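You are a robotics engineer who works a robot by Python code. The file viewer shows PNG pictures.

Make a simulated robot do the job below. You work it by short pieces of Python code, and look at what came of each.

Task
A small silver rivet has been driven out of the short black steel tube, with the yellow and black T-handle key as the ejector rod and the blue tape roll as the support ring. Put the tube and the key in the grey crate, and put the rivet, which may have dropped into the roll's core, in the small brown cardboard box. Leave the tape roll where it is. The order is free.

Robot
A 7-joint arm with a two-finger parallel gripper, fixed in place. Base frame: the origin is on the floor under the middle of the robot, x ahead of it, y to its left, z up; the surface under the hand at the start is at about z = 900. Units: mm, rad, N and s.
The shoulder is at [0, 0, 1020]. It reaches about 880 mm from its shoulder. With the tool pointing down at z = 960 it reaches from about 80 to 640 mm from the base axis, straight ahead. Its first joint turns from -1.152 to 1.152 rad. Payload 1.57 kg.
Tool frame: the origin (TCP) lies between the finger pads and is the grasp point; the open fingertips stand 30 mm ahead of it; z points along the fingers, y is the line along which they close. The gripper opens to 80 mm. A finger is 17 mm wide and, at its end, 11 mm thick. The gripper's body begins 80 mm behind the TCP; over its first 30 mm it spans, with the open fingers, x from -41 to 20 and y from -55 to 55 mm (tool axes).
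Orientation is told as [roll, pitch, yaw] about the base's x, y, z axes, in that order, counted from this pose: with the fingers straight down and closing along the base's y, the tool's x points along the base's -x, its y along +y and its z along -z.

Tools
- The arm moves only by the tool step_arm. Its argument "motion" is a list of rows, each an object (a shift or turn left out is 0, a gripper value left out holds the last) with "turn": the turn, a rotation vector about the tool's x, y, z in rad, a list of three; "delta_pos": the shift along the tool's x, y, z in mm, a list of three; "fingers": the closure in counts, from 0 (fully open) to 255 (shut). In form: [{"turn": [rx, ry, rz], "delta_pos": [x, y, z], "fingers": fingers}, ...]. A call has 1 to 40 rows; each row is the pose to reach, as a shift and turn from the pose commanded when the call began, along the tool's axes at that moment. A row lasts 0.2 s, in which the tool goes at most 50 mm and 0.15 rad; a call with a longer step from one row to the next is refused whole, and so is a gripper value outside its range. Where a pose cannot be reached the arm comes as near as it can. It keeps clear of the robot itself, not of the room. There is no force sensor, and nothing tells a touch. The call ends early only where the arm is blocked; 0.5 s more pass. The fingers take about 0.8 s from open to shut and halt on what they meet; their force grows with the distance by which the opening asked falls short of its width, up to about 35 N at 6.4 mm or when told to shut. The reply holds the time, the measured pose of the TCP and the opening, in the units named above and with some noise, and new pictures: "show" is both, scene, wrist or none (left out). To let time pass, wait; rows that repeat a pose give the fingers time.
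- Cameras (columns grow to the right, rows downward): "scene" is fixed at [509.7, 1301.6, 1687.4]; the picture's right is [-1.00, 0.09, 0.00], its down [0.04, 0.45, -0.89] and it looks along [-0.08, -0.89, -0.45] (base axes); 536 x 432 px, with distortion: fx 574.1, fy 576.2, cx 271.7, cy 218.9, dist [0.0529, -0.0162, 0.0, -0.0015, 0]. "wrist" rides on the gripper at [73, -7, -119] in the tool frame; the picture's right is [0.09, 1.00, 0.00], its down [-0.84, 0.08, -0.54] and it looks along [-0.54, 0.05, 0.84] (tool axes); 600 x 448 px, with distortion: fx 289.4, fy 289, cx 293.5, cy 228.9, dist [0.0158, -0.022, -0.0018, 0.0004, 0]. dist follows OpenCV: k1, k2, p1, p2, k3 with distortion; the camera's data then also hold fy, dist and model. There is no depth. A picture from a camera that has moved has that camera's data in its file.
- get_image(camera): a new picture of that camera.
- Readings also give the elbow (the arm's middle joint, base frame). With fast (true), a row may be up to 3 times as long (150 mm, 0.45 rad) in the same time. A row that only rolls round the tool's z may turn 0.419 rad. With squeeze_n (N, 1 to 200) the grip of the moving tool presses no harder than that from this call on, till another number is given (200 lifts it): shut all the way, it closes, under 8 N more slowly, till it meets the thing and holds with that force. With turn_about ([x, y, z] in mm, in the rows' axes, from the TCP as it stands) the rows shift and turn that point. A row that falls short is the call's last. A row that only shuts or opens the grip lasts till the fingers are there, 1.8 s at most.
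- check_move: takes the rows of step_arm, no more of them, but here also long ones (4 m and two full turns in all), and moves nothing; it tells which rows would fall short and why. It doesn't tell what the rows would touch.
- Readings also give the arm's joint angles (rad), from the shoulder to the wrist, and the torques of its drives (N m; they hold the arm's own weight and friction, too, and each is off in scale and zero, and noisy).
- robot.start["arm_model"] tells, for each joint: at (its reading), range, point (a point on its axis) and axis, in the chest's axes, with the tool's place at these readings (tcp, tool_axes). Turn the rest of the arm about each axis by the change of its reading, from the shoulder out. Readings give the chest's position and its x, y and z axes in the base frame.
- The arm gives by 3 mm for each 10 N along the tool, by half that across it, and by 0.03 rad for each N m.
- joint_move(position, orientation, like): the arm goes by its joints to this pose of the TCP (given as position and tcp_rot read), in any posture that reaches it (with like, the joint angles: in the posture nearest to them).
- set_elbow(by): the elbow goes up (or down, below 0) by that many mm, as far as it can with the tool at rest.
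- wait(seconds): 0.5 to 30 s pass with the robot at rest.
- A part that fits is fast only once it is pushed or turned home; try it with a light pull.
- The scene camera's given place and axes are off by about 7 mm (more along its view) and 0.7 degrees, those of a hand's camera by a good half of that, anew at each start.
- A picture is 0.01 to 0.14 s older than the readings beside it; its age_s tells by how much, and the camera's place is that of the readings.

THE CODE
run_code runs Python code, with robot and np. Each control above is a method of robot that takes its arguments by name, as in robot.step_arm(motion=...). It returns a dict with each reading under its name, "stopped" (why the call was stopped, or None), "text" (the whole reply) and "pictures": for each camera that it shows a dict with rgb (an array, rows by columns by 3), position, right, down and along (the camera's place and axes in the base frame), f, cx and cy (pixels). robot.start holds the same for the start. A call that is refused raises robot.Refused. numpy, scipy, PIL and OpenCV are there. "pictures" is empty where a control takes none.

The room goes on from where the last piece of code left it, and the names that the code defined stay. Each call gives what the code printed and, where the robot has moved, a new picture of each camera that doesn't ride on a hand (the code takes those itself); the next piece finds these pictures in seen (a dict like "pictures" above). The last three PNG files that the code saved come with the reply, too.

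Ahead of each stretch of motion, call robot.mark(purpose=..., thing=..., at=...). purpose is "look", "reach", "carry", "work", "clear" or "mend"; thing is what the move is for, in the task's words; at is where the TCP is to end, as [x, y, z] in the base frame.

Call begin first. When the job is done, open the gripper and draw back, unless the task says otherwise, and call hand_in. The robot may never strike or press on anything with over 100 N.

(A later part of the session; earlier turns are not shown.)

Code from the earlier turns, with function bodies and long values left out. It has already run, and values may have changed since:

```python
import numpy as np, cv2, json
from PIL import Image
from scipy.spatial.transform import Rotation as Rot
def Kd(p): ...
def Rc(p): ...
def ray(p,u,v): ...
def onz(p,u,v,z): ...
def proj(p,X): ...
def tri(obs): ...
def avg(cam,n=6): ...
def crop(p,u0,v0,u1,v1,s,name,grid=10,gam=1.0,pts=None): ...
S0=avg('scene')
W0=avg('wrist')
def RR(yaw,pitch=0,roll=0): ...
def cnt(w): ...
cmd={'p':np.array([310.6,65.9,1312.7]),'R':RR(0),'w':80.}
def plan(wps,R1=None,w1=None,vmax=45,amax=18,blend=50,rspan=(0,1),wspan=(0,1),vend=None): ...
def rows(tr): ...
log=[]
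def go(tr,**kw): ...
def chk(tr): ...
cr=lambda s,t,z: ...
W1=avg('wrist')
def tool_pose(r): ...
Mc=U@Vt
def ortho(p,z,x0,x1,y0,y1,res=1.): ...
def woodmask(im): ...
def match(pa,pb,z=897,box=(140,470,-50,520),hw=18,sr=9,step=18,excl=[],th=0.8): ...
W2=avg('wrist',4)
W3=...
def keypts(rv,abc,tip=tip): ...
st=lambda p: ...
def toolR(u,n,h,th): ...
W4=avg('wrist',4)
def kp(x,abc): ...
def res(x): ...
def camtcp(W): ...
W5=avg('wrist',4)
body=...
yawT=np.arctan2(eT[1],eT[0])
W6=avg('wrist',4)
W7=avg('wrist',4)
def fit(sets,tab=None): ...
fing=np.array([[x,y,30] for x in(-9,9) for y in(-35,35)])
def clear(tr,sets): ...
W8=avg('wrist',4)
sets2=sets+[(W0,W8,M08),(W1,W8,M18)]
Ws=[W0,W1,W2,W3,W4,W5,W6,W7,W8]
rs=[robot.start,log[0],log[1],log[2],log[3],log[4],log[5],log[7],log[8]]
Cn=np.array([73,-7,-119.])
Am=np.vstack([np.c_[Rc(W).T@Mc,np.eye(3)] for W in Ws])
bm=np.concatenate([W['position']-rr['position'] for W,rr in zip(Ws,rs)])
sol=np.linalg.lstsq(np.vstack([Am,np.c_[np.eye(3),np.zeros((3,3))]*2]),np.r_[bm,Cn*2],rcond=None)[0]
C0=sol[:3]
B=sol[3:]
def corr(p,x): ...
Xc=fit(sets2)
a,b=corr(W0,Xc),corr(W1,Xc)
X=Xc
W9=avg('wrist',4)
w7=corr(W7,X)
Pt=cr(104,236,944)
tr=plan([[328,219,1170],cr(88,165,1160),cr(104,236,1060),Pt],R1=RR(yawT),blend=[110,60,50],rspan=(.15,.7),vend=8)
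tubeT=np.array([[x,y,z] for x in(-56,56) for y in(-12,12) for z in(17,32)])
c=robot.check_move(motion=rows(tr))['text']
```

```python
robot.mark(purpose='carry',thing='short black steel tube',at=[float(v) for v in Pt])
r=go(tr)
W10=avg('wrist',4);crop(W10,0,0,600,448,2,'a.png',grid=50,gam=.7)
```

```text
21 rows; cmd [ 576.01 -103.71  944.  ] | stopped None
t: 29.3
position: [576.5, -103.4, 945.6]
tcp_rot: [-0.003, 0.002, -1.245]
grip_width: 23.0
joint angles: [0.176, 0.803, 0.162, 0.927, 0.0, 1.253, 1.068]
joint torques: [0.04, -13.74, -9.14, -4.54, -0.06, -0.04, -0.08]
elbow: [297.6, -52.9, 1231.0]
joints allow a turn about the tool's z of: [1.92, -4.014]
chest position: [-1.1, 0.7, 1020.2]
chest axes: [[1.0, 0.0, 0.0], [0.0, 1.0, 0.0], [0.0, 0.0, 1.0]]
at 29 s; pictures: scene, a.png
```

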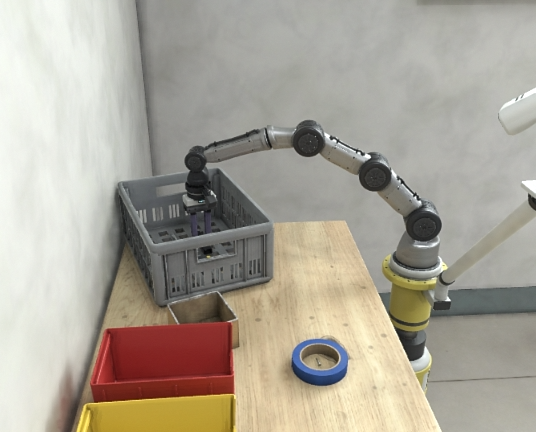

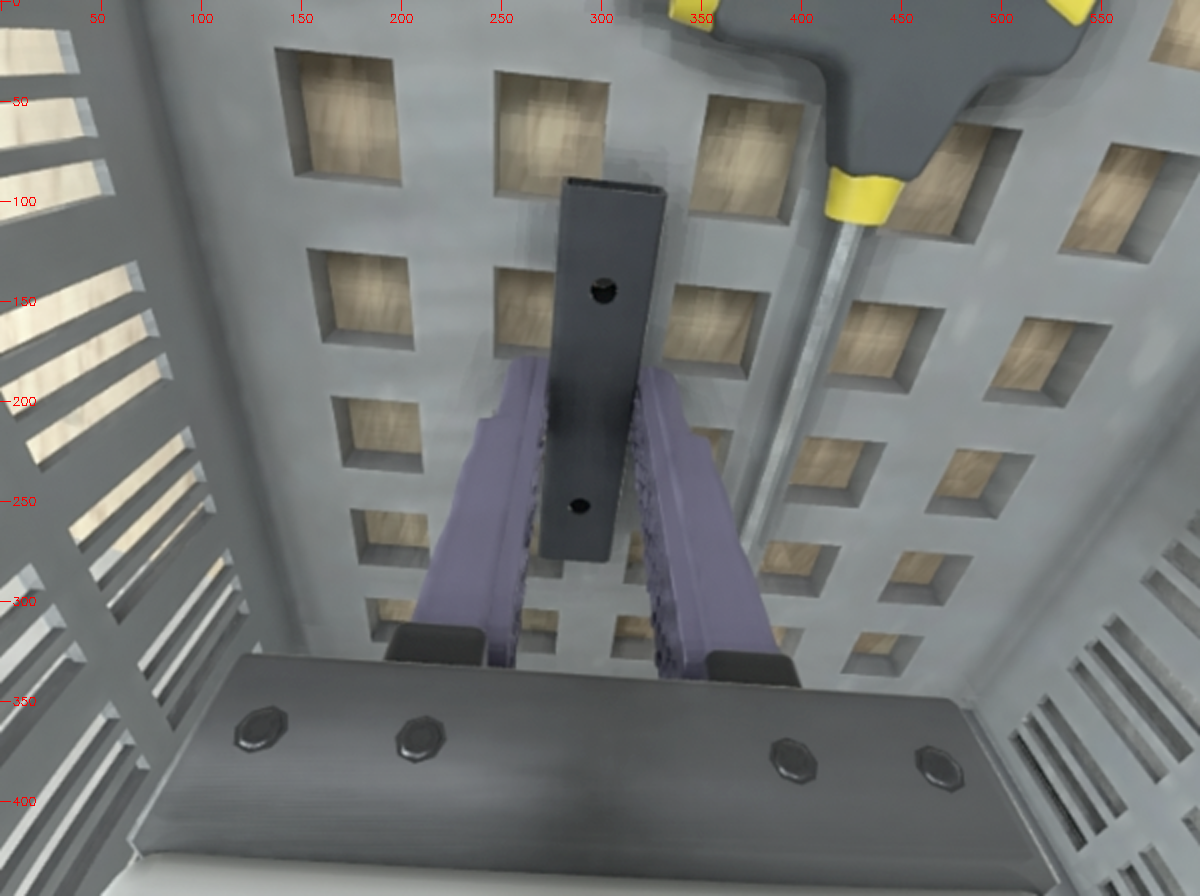

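```python
robot.mark(purpose='clear',thing='short black steel tube',at=[float(v) for v in cr(104,236,1010)])
tr=plan([cr(104,236,1040),cr(90,170,1135),[345,300,1125],[331.4,387.5,1040],[331.4,387.5,972]],R1=RR(np.radians(-85)),blend=[45,55,80,40],rspan=(.3,.8))
n=len(tr);tr=[(p,R,float(np.interp(i,[0,6,n-5],[40,40,20]))) for i,(p,R,w) in enumerate(tr)]
clear(tr,[fing,body]);c=robot.check_move(motion=rows(tr))['text'];print(c)
if 'every row' in c:
    go([(cmd['p'],cmd['R'],40)])
    W11=avg('wrist',2)
    robot.mark(purpose='reach',thing='small silver rivet',at=[331.4,387.5,930.5])
    r=go(tr)
    W12=avg('wrist',6);w12=corr(W12,X)
    crop(W11,0,0,600,448,1,'b.png',grid=50,gam=.7)
    crop(W12,0,0,600,448,2,'a.png',grid=50)
    crop(W12,260,110,340,200,12,'c.png',grid=5)
```

```text
[103.92 235.81 954.58] [(71, 925), (48, 1035)]
[103.92 235.81 982.4 ] [(71, 952), (48, 1062)]
[ 103.3   232.88 1024.56] [(70, 995), (47, 1105)]
[ 100.02  217.42 1065.46] [(67, 1035), (75, 1145)]
[  94.72  192.35 1101.21] [(62, 1071), (111, 1181)]
[  87.64  157.49 1126.49] [(55, 1096), (136, 1206)]
[  79.34  115.17 1133.6 ] [(46, 1104), (144, 1214)]
[  70.97   71.96 1132.49] [(38, 1102), (142, 1212)]
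[  62.6    28.76 1131.38] [(31, 1101), (141, 1211)]
[  54.23  -14.45 1130.28] [(30, 1100), (140, 1210)]
[  45.86  -57.66 1129.17] [(34, 1099), (139, 1209)]
[  37.5  -100.86 1128.06] [(76, 1098), (138, 1208)]
[  29.14 -144.07 1126.94] [(118, 1097), (137, 1207)]
[  22.31 -187.2  1121.88] [(161, 1092), (132, 1202)]
[  19.41 -228.6  1107.6 ] [(202, 1078), (165, 1188)]
[  21.94 -264.27 1082.27] [(237, 1052), (201, 1162)]
[  27.04 -293.66 1050.05] [(267, 1020), (230, 1130)]
[  29.37 -307.14 1010.38] [(280, 980), (244, 1090)]
[  29.46 -307.64  982.58] [(281, 953), (244, 1063)]
[  29.46 -307.64  972.  ] [(281, 942), (244, 1052)]
every row is in reach
1 rows; cmd [ 576.01 -103.71  944.  ] | stopped None
t: 29.8
position: [576.5, -103.4, 945.7]
tcp_rot: [-0.001, 0.002, -1.245]
grip_width: 39.9
joint angles: [0.176, 0.803, 0.162, 0.927, 0.0, 1.253, 1.068]
joint torques: [-0.21, -13.49, -9.0, -4.46, -0.01, -0.01, 0.01]
elbow: [297.6, -52.9, 1231.0]
joints allow a turn about the tool's z of: [1.92, -4.014]
chest position: [-1.1, 0.7, 1020.2]
chest axes: [[1.0, 0.0, 0.0], [0.0, 1.0, 0.0], [0.0, 0.0, 1.0]]
20 rows; cmd [331.4 387.5 972. ] | stopped None
t: 34.2
position: [331.0, 387.8, 973.8]
tcp_rot: [0.001, -0.004, -1.482]
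grip_width: 19.9
joint angles: [-0.866, 0.545, 0.162, 1.33, -0.003, 1.103, 2.349]
joint torques: [-0.07, -11.74, -7.82, -4.17, 0.03, -0.13, -0.02]
elbow: [151.4, 182.2, 1300.9]
joints allow a turn about the tool's z of: [0.524, -5.236]
chest position: [-1.1, 0.7, 1020.2]
chest axes: [[1.0, 0.0, 0.0], [0.0, 1.0, 0.0], [0.0, 0.0, 1.0]]
at 34 s; pictures: scene, b.png, a.png, c.png
```

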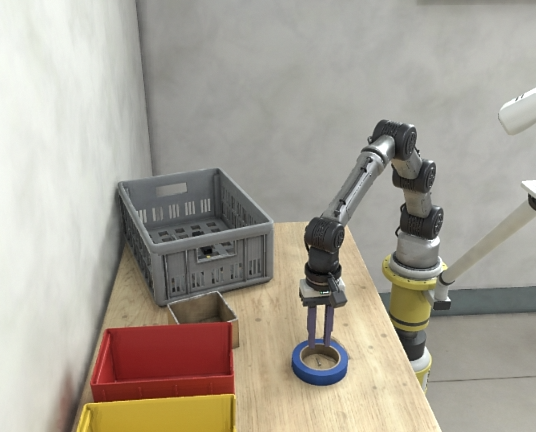

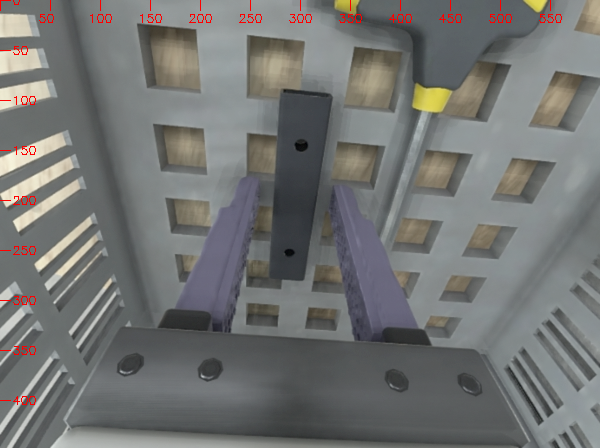

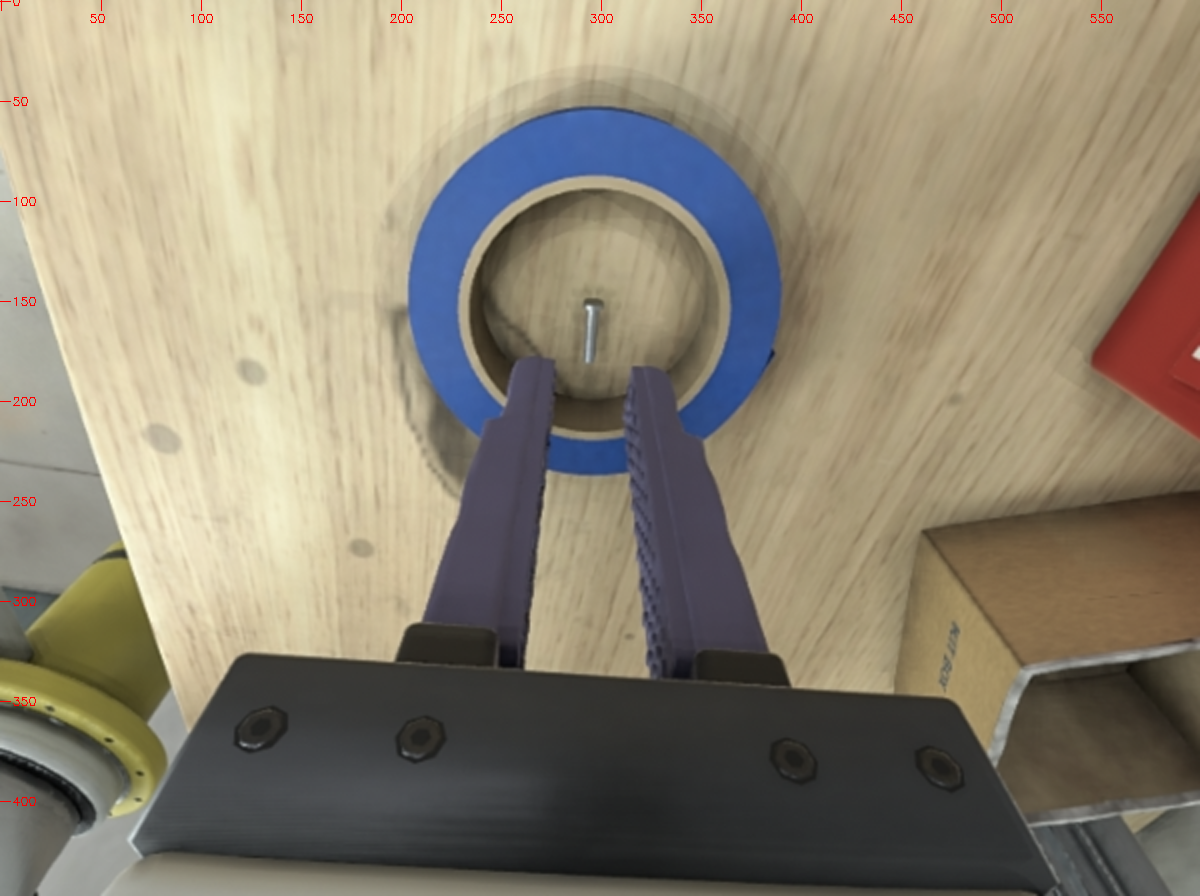

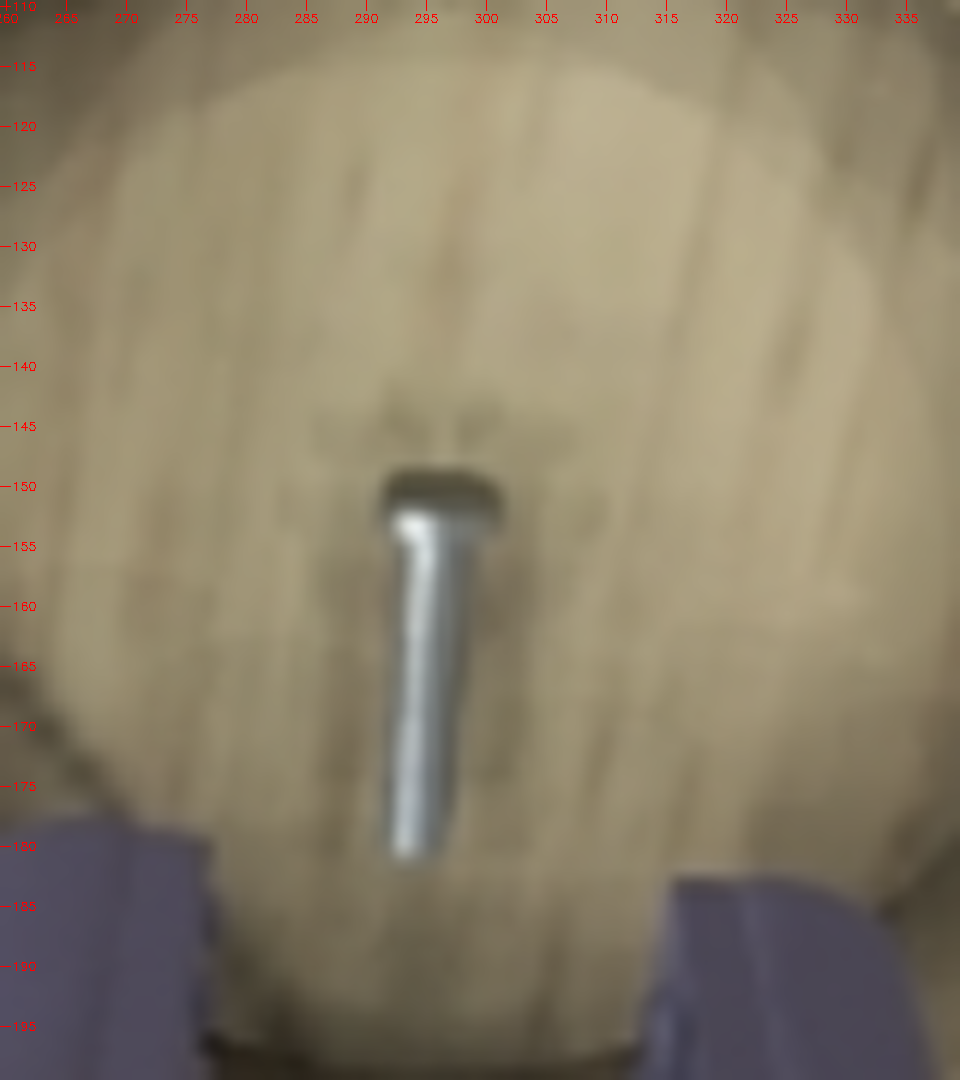

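```python
w0=corr(W0,X);w1=corr(W1,X);w4=corr(W4,X)
hd=onz(w12,296.3,151.3,902.5);en=onz(w12,294,180.5,901.3);print(hd,en,np.linalg.norm(hd-en),np.degrees(np.arctan2(*(en-hd)[[1,0]])))
print('head tri',*tri([(w12,296.3,151.3),(w0,482.5,124.2),(w1,489,278.3)]))
M=match(w0,w12,z=899,box=(220,480,280,500),th=.7,excl=[(330,400,75)]);print(len(M),np.mean([tri([(w0,*a),(w12,*b)])[0][2] for a,b in M]))
rim=np.array([onz(w12,*uv,923)[:2] for uv in[(234.5,153),(358.5,155),(297,94),(294,215.5)]]);print(rim)
Am=np.c_[2*rim,np.ones(4)];so=np.linalg.lstsq(Am,(rim**2).sum(1),rcond=None)[0];print('core',so[:2],np.sqrt(so[2]+so[0]**2+so[1]**2))
Rw=Rc(W12).T@Mc;print('TCP by camera',W12['position']-B-Rw@C0,'tilt',Rw[:,2])
print('box',[tri(o) for o in[[(w0,362.5,233),(w4,491,186)],[(w0,424,220),(w4,586,92),(w12,511,334)],[(w0,370,274),(w4,559,266)]]])
print('box foot',onz(w12,460.5,265,899),'red foot',onz(w12,546,180,899))
print('red top',tri([(w0,485,247),(S0,230.5,322.5)]),tri([(w0,556,253),(S0,233.5,375)]),tri([(w0,495,334),(S0,106.5,329)]))
```

```text
[330.59 398.76 902.5 ] [333.06 377.27 901.3 ] 21.660572935586284 -83.4365303114086
head tri [330.46 398.87 902.7 ] [0.1, 0.7, 0.6]
19 899.7325326384724
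[[292.96 397.46]
 [366.42 409.99]
 [323.67 436.11]
 [336.09 361.33]]
core [330.53 398.8 ] 37.75098985976781
TCP by camera [331.69 387.41 973.1 ] tilt [ 0.  0. -1.]
box [(array([534.36, 218.81, 970.76]), [0.3, 0.3]), (array([493.  , 324.6 , 970.16]), [1.6, 0.3, 1.8]), (array([635.14, 257.68, 972.56]), [0.8, 0.8])]
box foot [490.35 324.87 899.  ] red foot [511.92 410.03 899.  ]
red top (array([ 506.07,  418.05, 1025.82]), [0.7, 0.7]) (array([ 506.96,  555.07, 1022.11]), [2.9, 2.9]) (array([ 700.47,  498.96, 1074.24]), [17.3, 17.3])
at 34 s; pictures: none, as the robot has not moved
```

```python
Pr=np.array([331.8,386.6,929.2])
robot.mark(purpose='reach',thing='small silver rivet',at=[float(v) for v in Pr])
tr=plan([Pr+[0,0,22],Pr],R1=RR(np.radians(-83.6)),w1=16,blend=10,amax=7,vend=3,rspan=(0,.6),wspan=(0,.4))
r=go(tr)
W13=avg('wrist',4);w13=corr(W13,X)
print('TCP by camera',W13['position']-B-(Rc(W13).T@Mc)@C0)
crop(W13,235,140,355,240,9,'c.png',grid=10,gam=.7)
```

```text
6 rows; cmd [331.8 386.6 929.2] | stopped None
t: 35.5
position: [331.0, 386.8, 929.6]
tcp_rot: [0.002, -0.001, -1.455]
grip_width: 16.2
joint angles: [-0.862, 0.571, 0.216, 1.361, -0.003, 0.991, 2.32]
joint torques: [-0.22, -10.63, -7.07, -3.25, 0.06, -0.35, -0.02]
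elbow: [161.0, 191.6, 1286.0]
joints allow a turn about the tool's z of: [0.698, -5.236]
chest position: [-1.1, 0.7, 1020.2]
chest axes: [[1.0, 0.0, 0.0], [0.0, 1.0, 0.0001], [0.0, -0.0001, 1.0]]
TCP by camera [332.62 386.55 929.9 ]
at 36 s; pictures: scene, c.png
```

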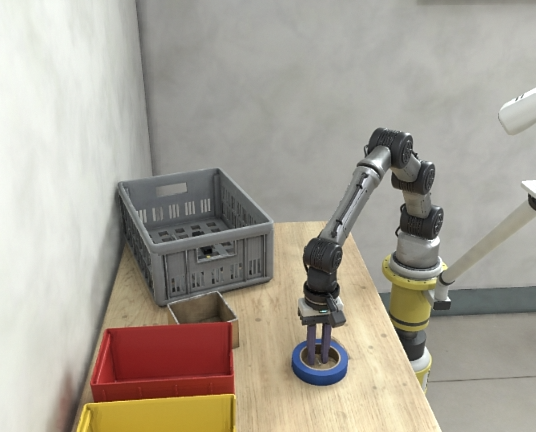

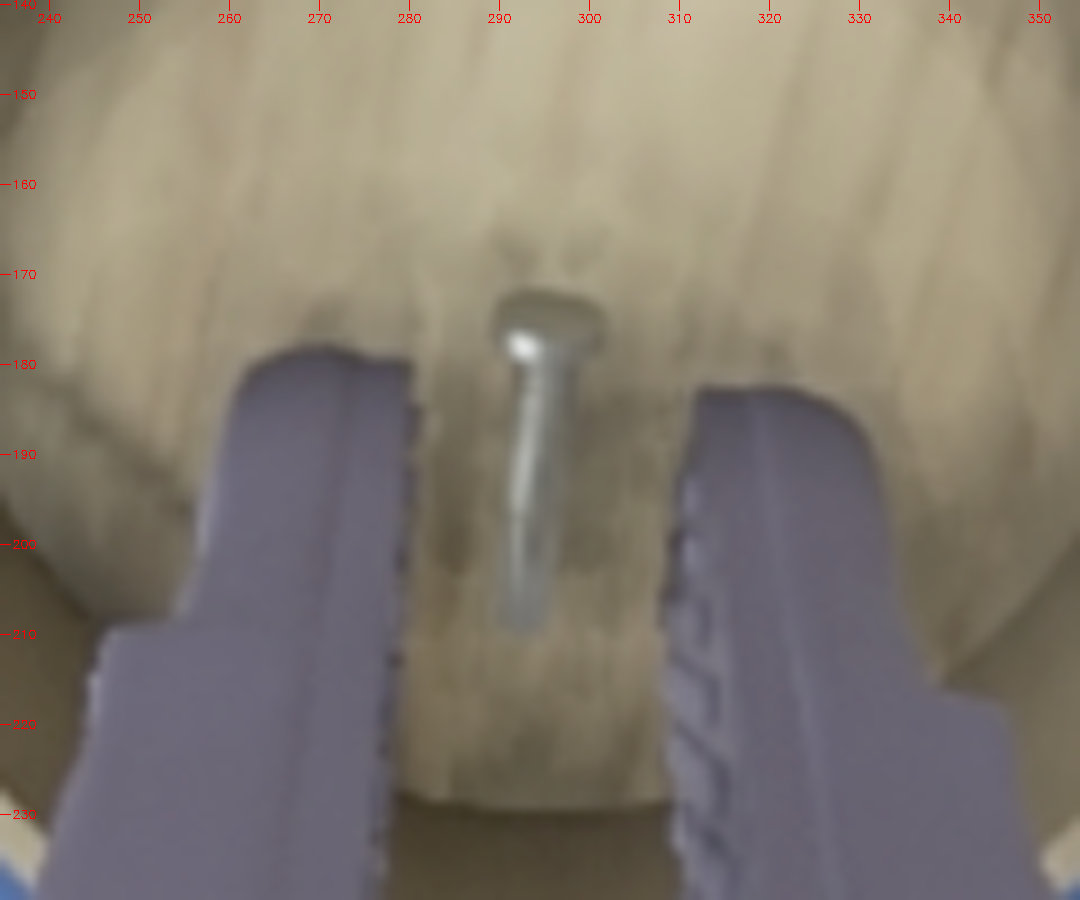

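```python
r=go([(cmd['p'],cmd['R'],0)],squeeze_n=15)
W14=avg('wrist',4)
crop(W14,235,140,355,240,9,'c.png',grid=10,gam=.7)
```

```text
1 rows; cmd [331.8 386.6 929.2] | stopped None
t: 36.5
position: [331.2, 387.9, 930.1]
tcp_rot: [0.0, -0.001, -1.455]
grip_width: 5.4
joint angles: [-0.862, 0.571, 0.216, 1.363, 0.0, 0.991, 2.318]
joint torques: [0.32, -9.87, -7.23, -3.41, -0.13, -0.2, -0.05]
elbow: [161.0, 191.6, 1286.0]
joints allow a turn about the tool's z of: [0.698, -5.236]
chest position: [-1.1, 0.7, 1020.2]
chest axes: [[1.0, 0.0, 0.0], [0.0, 1.0, 0.0], [0.0, 0.0, 1.0]]
at 37 s; pictures: scene, c.png
```

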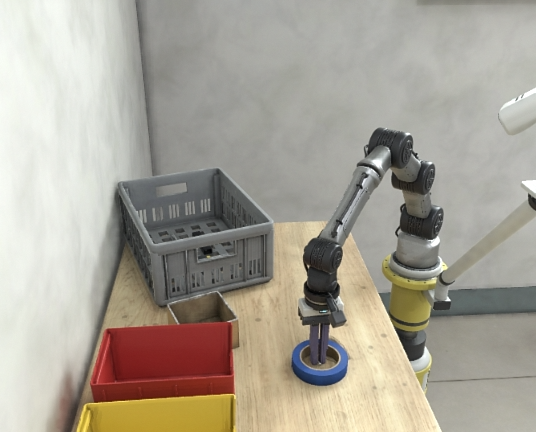

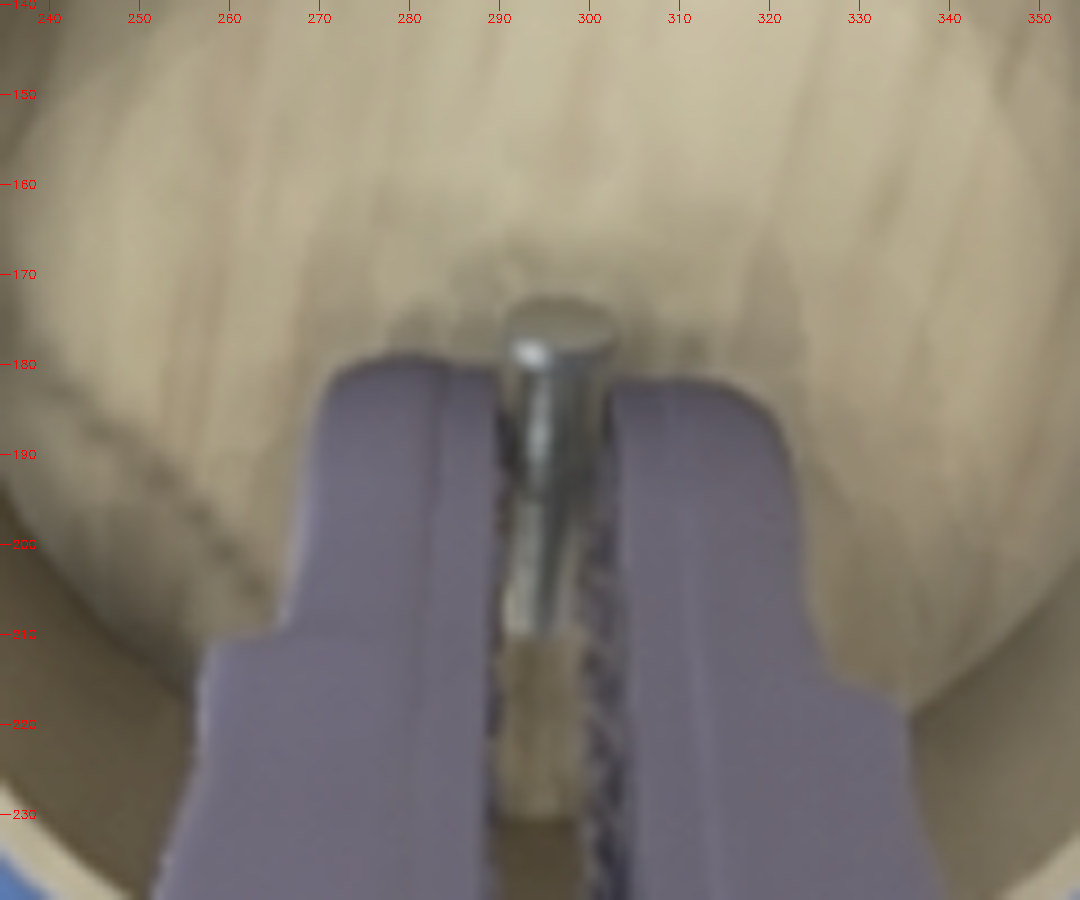

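```python
crop(W4,440,80,600,280,6,'a.png',gam=.6)
crop(W12,440,250,600,430,6,'b.png',gam=.6)
Pb=np.array([557,288,937.])
tr=plan([[332,386.5,1030],[555,289,1030],Pb],R1=RR(-1.2),blend=[60,45],rspan=(.2,.75),amax=12,vend=6,vmax=40)
chk(tr)
for p,R,w in tr:print(p)
```

```text
every row is in reach
[331.81 386.59 936.71]
[331.85 386.57 955.38]
[332.92 386.1  985.16]
[ 348.87  379.12 1018.08]
[ 381.92  364.67 1029.85]
[ 417.26  349.22 1030.  ]
[ 452.61  333.77 1030.  ]
[ 487.95  318.31 1030.  ]
[ 522.46  303.23 1029.43]
[ 548.16  291.97 1014.7 ]
[555.76 288.61 989.34]
[556.34 288.33 967.89]
[556.68 288.16 952.01]
[556.9  288.05 941.72]
[557. 288. 937.]
at 37 s; pictures: scene, a.png, b.png
```

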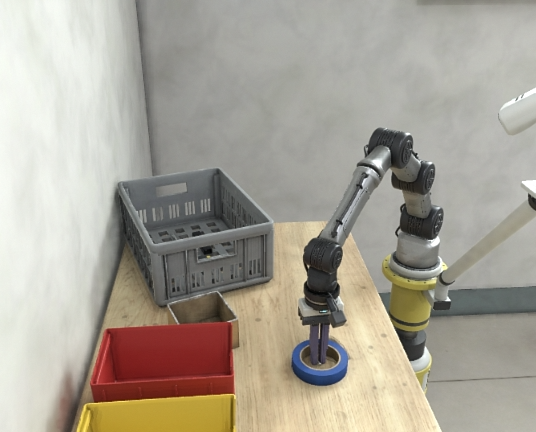

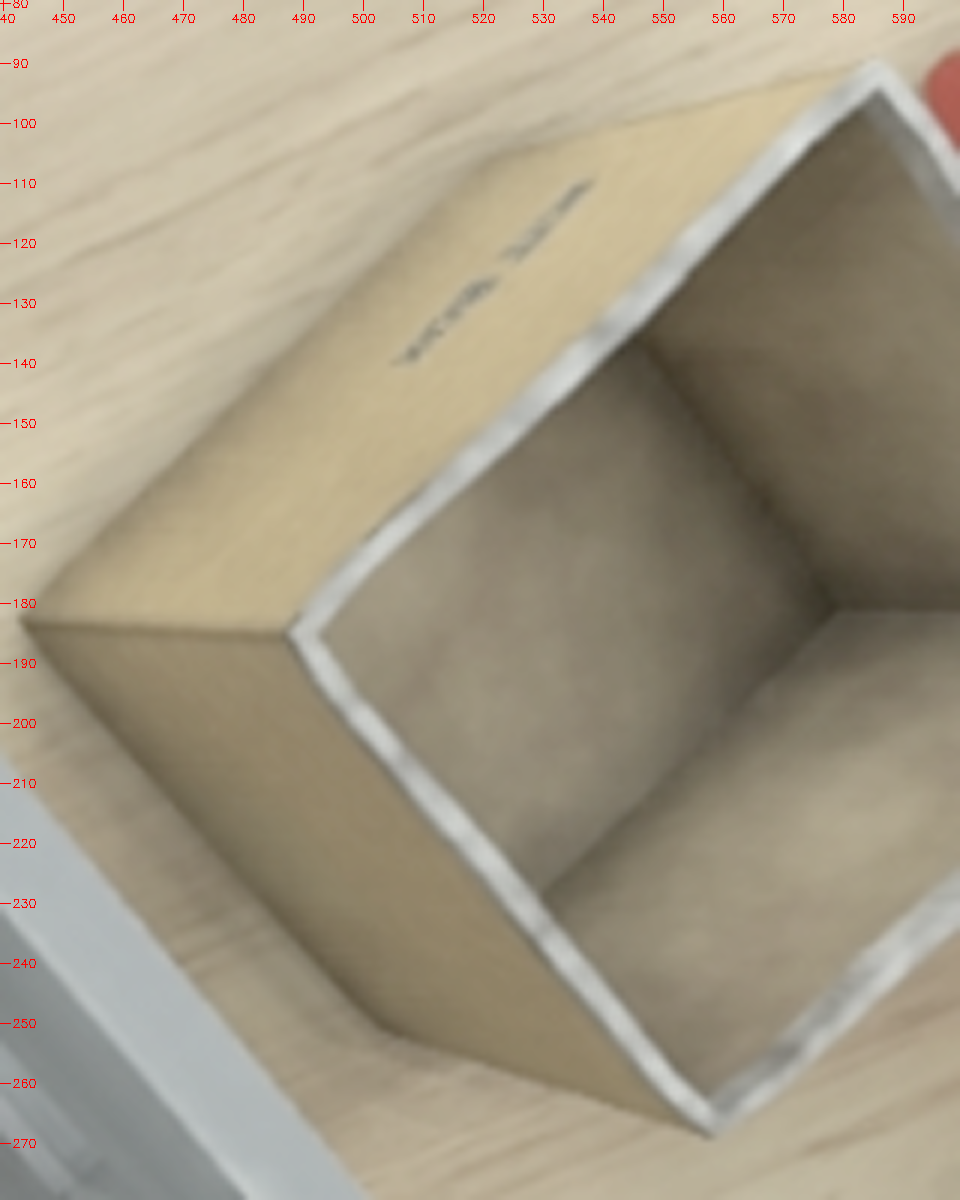

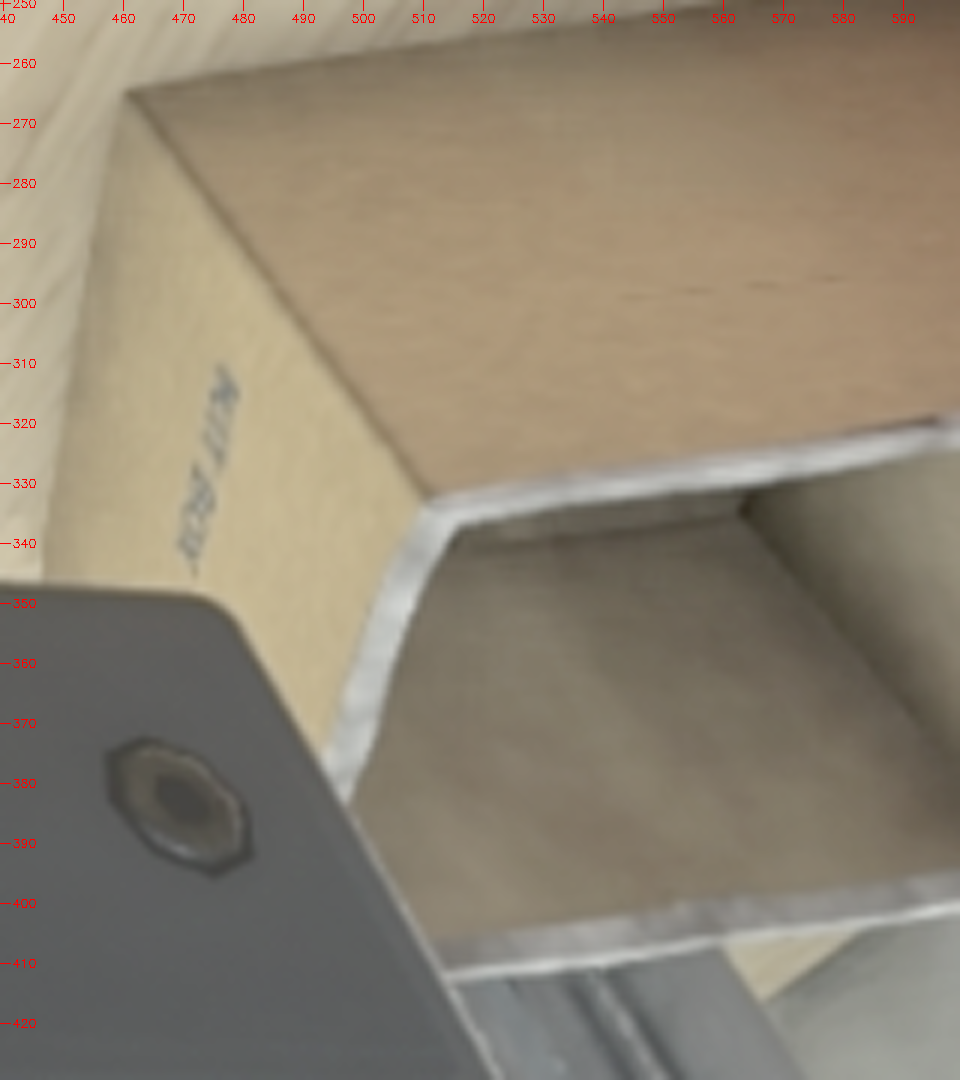

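```python
f1,f2,f3=[onz(w4,*uv,899.7) for uv in[(443,183),(521,105.5),(503,251)]];f4=f2+f3-f1;print(f1,f2,f3,f4)
t1,t1i=onz(w4,487.5,185,971),onz(w4,493,185.5,971);print('wall',np.linalg.norm(t1-t1i)/1.414)
ctr=(f2+f3)/2
for z in(900,903,906,909,912):print(z,onz(w4,579,181,z),onz(w12,563.5,335,z))
print('expected',f4+(ctr-f4)/np.linalg.norm(ctr-f4)*5,f3+(ctr-f3)/np.linalg.norm(ctr-f3)*5,ctr)
```

```text
[532.98 216.42 899.7 ] [490.06 324.29 899.7 ] [641.21 257.99 899.7 ] [598.3  365.86 899.7 ]
wall 3.6869855028361886
900 [599.91 367.94 900.  ] [646.21 255.89 900.  ]
903 [598.47 364.98 903.  ] [641.12 259.06 903.  ]
906 [597.03 362.02 906.  ] [636.02 262.23 906.  ]
909 [595.58 359.06 909.  ] [630.93 265.4  909.  ]
912 [594.14 356.1  912.  ] [625.84 268.56 912.  ]
expected [596.29 361.28 899.7 ] [636.64 260.   899.7 ] [565.64 291.14 899.7 ]
at 37 s; pictures: none, as the robot has not moved
```

```python
robot.mark(purpose='carry',thing='small silver rivet',at=[float(v) for v in Pb])
r=go(tr)
W15=avg('wrist',4)
crop(W15,0,0,600,448,2,'a.png',grid=50,gam=.7)
crop(W15,235,140,355,240,9,'c.png',grid=10,gam=.6)
```

```text
15 rows; cmd [557. 288. 937.] | stopped None
t: 39.8
position: [557.1, 289.1, 937.5]
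tcp_rot: [0.0, 0.0, -1.201]
grip_width: 5.4
joint angles: [-0.478, 1.051, 0.012, 0.672, 0.0, 1.407, 1.679]
joint torques: [-0.55, -15.26, -9.2, -4.08, -0.01, -0.09, 0.04]
elbow: [298.7, 154.3, 1178.2]
joints allow a turn about the tool's z of: [1.222, -4.538]
chest position: [-1.1, 0.7, 1020.2]
chest axes: [[1.0, 0.0, 0.0], [0.0, 1.0, 0.0], [0.0, 0.0, 1.0]]
at 40 s; pictures: scene, a.png, c.png
```

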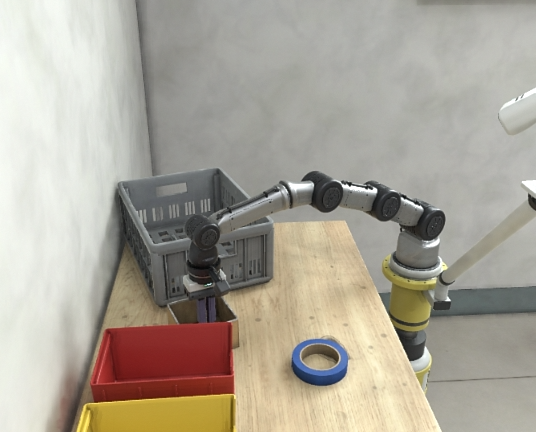

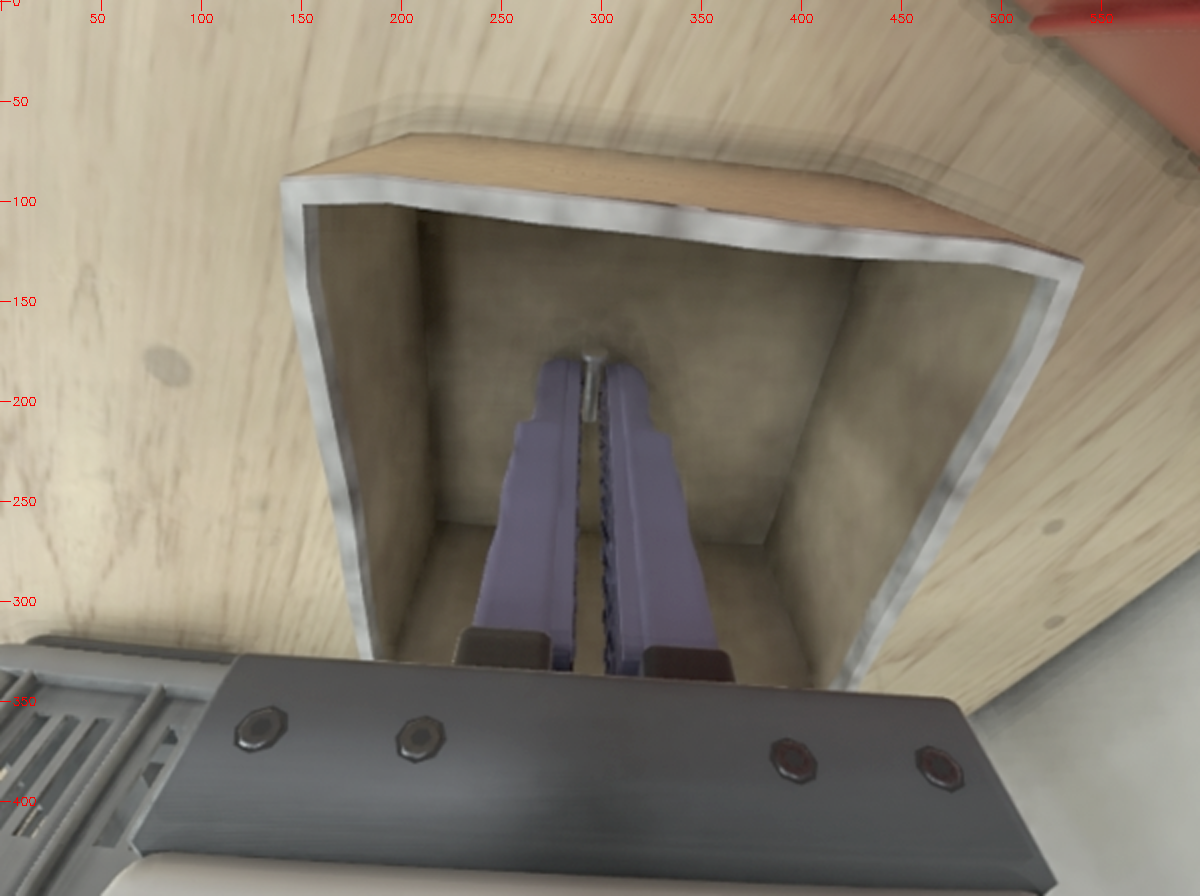

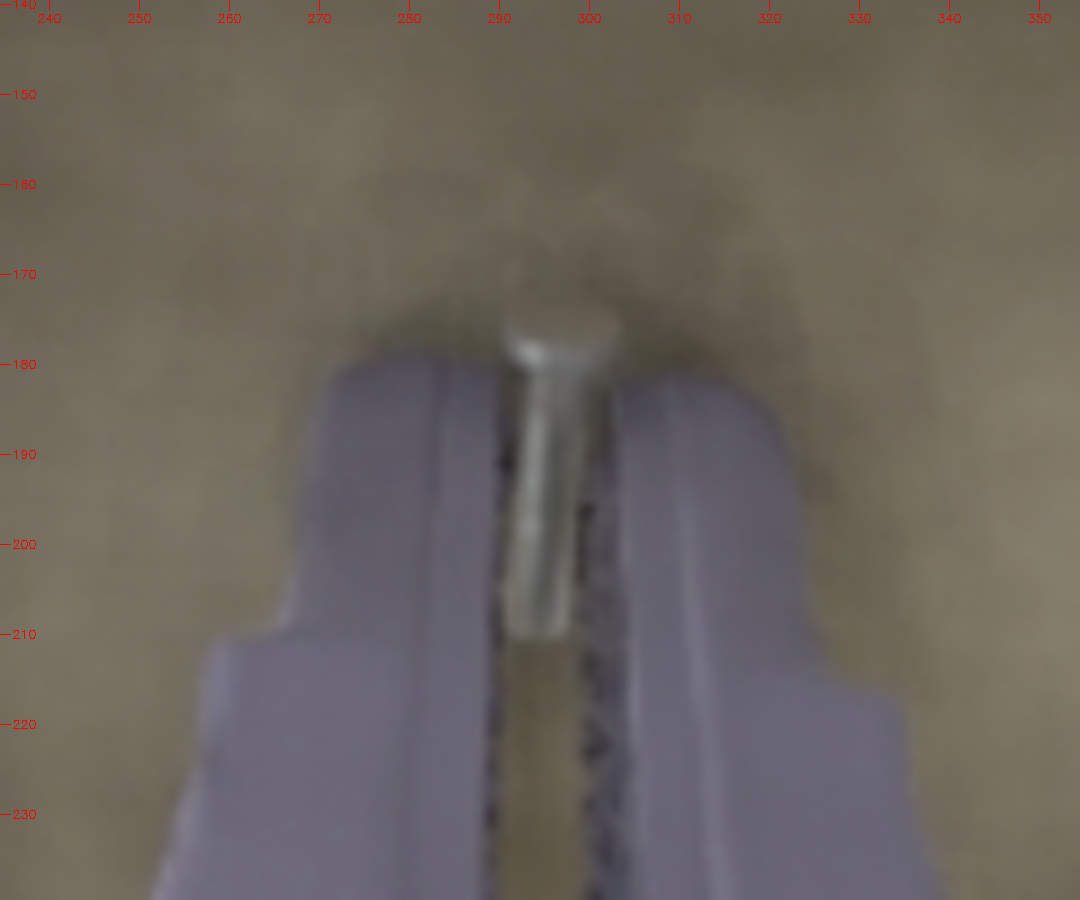

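```python
end=[490,300,1150]
robot.mark(purpose='clear',thing='small silver rivet',at=end)
go([(cmd['p'],cmd['R'],26)],squeeze_n=200)
W16=avg('wrist',3)
tr=plan([[555,288,1050],end],w1=80,blend=45,wspan=(.45,.95),amax=14)
c=robot.check_move(motion=rows(tr))['text'];print(c)
if 'every row' in c: r=go(tr)
W17=avg('wrist',6);S17=avg('scene',6)
crop(W16,0,0,600,448,1,'b.png',grid=50,gam=.7)
crop(W17,0,0,600,448,2,'a.png',grid=50,gam=.7)
crop(S17,90,150,380,400,4,'c.png',grid=50,gam=.8)
```

```text
1 rows; cmd [557. 288. 937.] | stopped None
t: 40.4
position: [557.1, 289.1, 937.6]
tcp_rot: [0.0, 0.0, -1.201]
grip_width: 26.3
joint angles: [-0.478, 1.051, 0.012, 0.672, 0.0, 1.407, 1.679]
joint torques: [-0.19, -14.69, -9.09, -4.63, -0.02, -0.01, 0.03]
elbow: [298.7, 154.3, 1178.2]
joints allow a turn about the tool's z of: [1.222, -4.538]
chest position: [-1.1, 0.7, 1020.2]
chest axes: [[1.0, 0.0, 0.0], [0.0, 1.0, 0.0], [0.0, 0.0, 1.0]]
would fall short: row 5, 6, 7, 8, 9 (row 5: the arm is stretched; short by 41.0 mm and 0.0 rad; no clear posture reaches the last pose from here; it does with the tool turned by [0.471, -0.209, 0.0] rad about the base axes)
at 40 s; pictures: scene, b.png, a.png, c.png
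```

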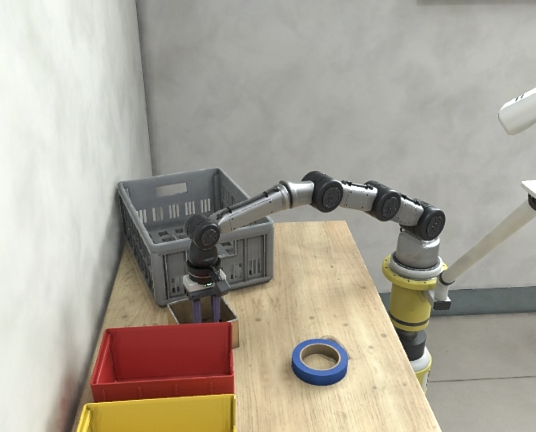

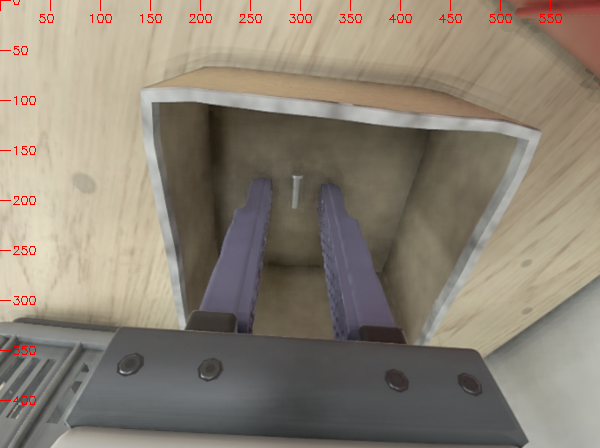

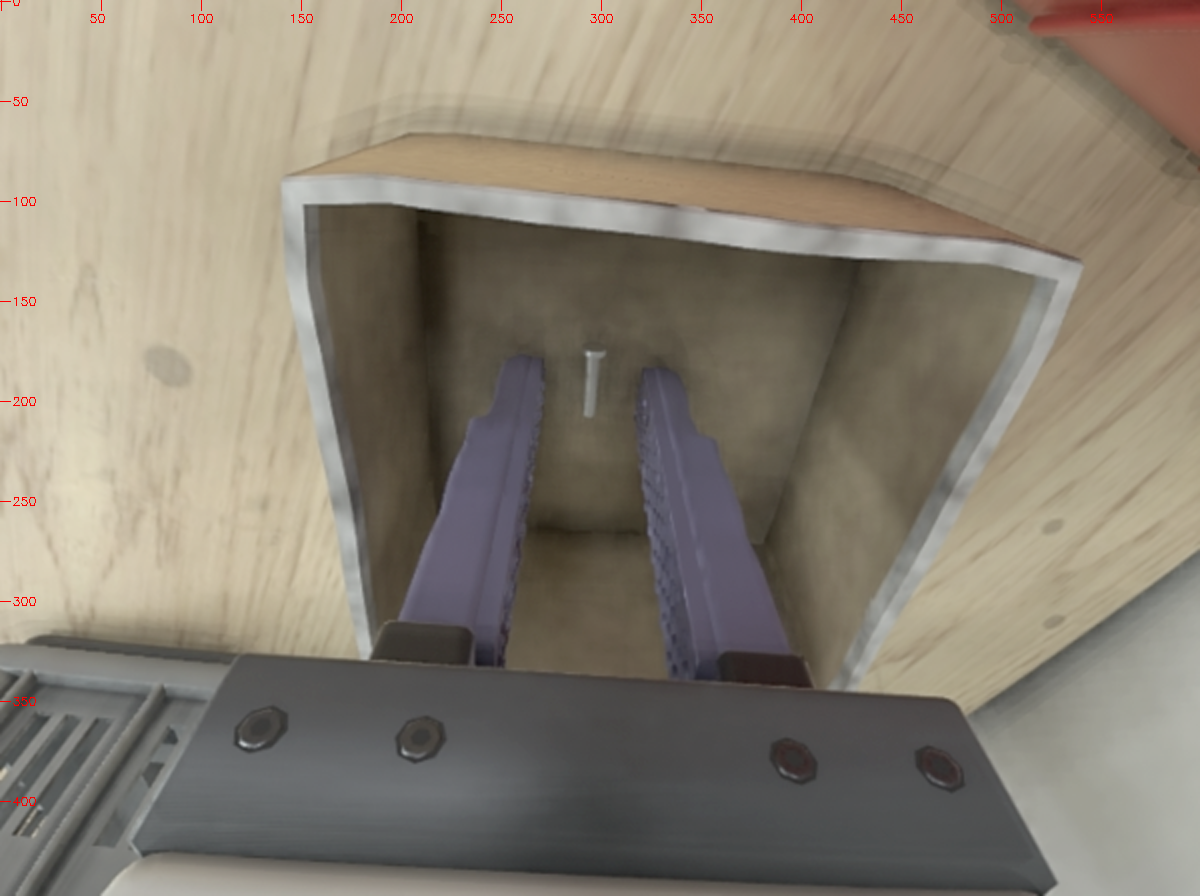

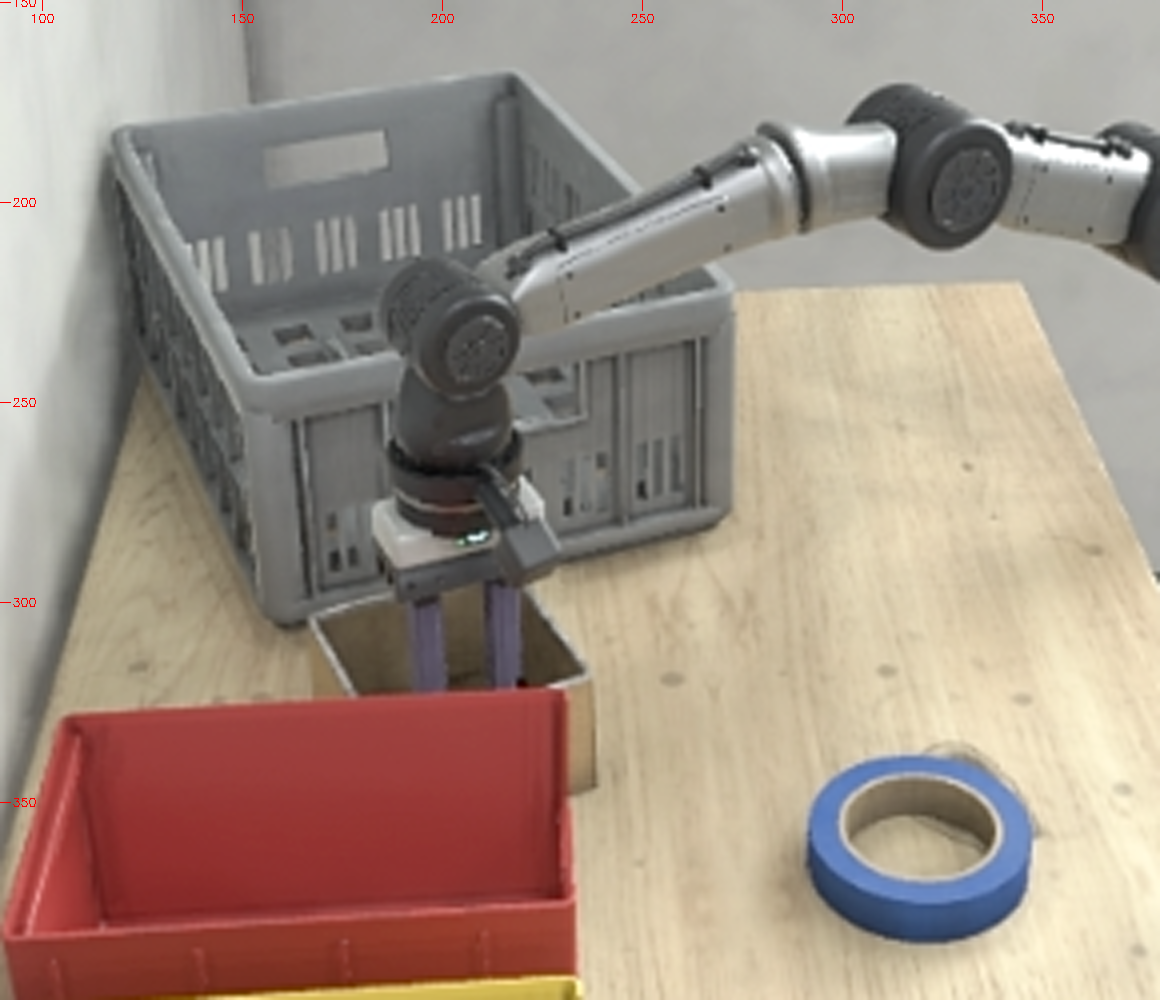

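```python
end=[455,250,1150]
robot.mark(purpose='clear',thing='small silver rivet',at=end)
tr=plan([[553,286,1022],end],w1=80,blend=30,wspan=(.45,.95),amax=14)
c=robot.check_move(motion=rows(tr))['text'];print(c,[p for p,_,_ in tr])
if 'every row' in c: r=go(tr)
W17=avg('wrist',6);S17=avg('scene',6)
crop(W17,0,0,600,448,2,'a.png',grid=50,gam=.7)
crop(S17,90,150,380,400,4,'c.png',grid=50,gam=.8)
d=np.abs(S17['rgb'].astype(int)-S0['rgb'].astype(int)).sum(2)
Image.fromarray(np.clip(d*2,0,255).astype(np.uint8)).resize((1072,864)).save('b.png')
```

```text
every row is in reach [array([556.62, 287.81, 945.04]), array([555.66, 287.33, 965.42]), array([553.95, 286.5 , 998.12]), array([ 540.81,  281.53, 1037.09]), array([ 516.13,  272.45, 1070.16]), array([ 491.32,  263.34, 1102.56]), array([ 471.88,  256.2 , 1127.95]), array([ 459.78,  251.76, 1143.76]), array([ 455.,  250., 1150.])]
9 rows; cmd [ 455.  250. 1150.] | stopped None
t: 42.7
position: [455.5, 251.1, 1147.8]
tcp_rot: [0.002, -0.002, -1.202]
grip_width: 80.1
joint angles: [-0.506, 0.637, -0.063, 0.883, -0.005, 1.682, 1.707]
joint torques: [0.34, -11.01, -8.11, -4.3, 0.0, 0.04, -0.04]
elbow: [207.9, 114.5, 1308.0]
joints allow a turn about the tool's z of: [1.222, -4.712]
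chest position: [-1.1, 0.7, 1020.2]
chest axes: [[1.0, 0.0, 0.0], [0.0, 1.0, 0.0], [0.0, 0.0, 1.0]]
at 43 s; pictures: scene, a.png, c.png, b.png
```

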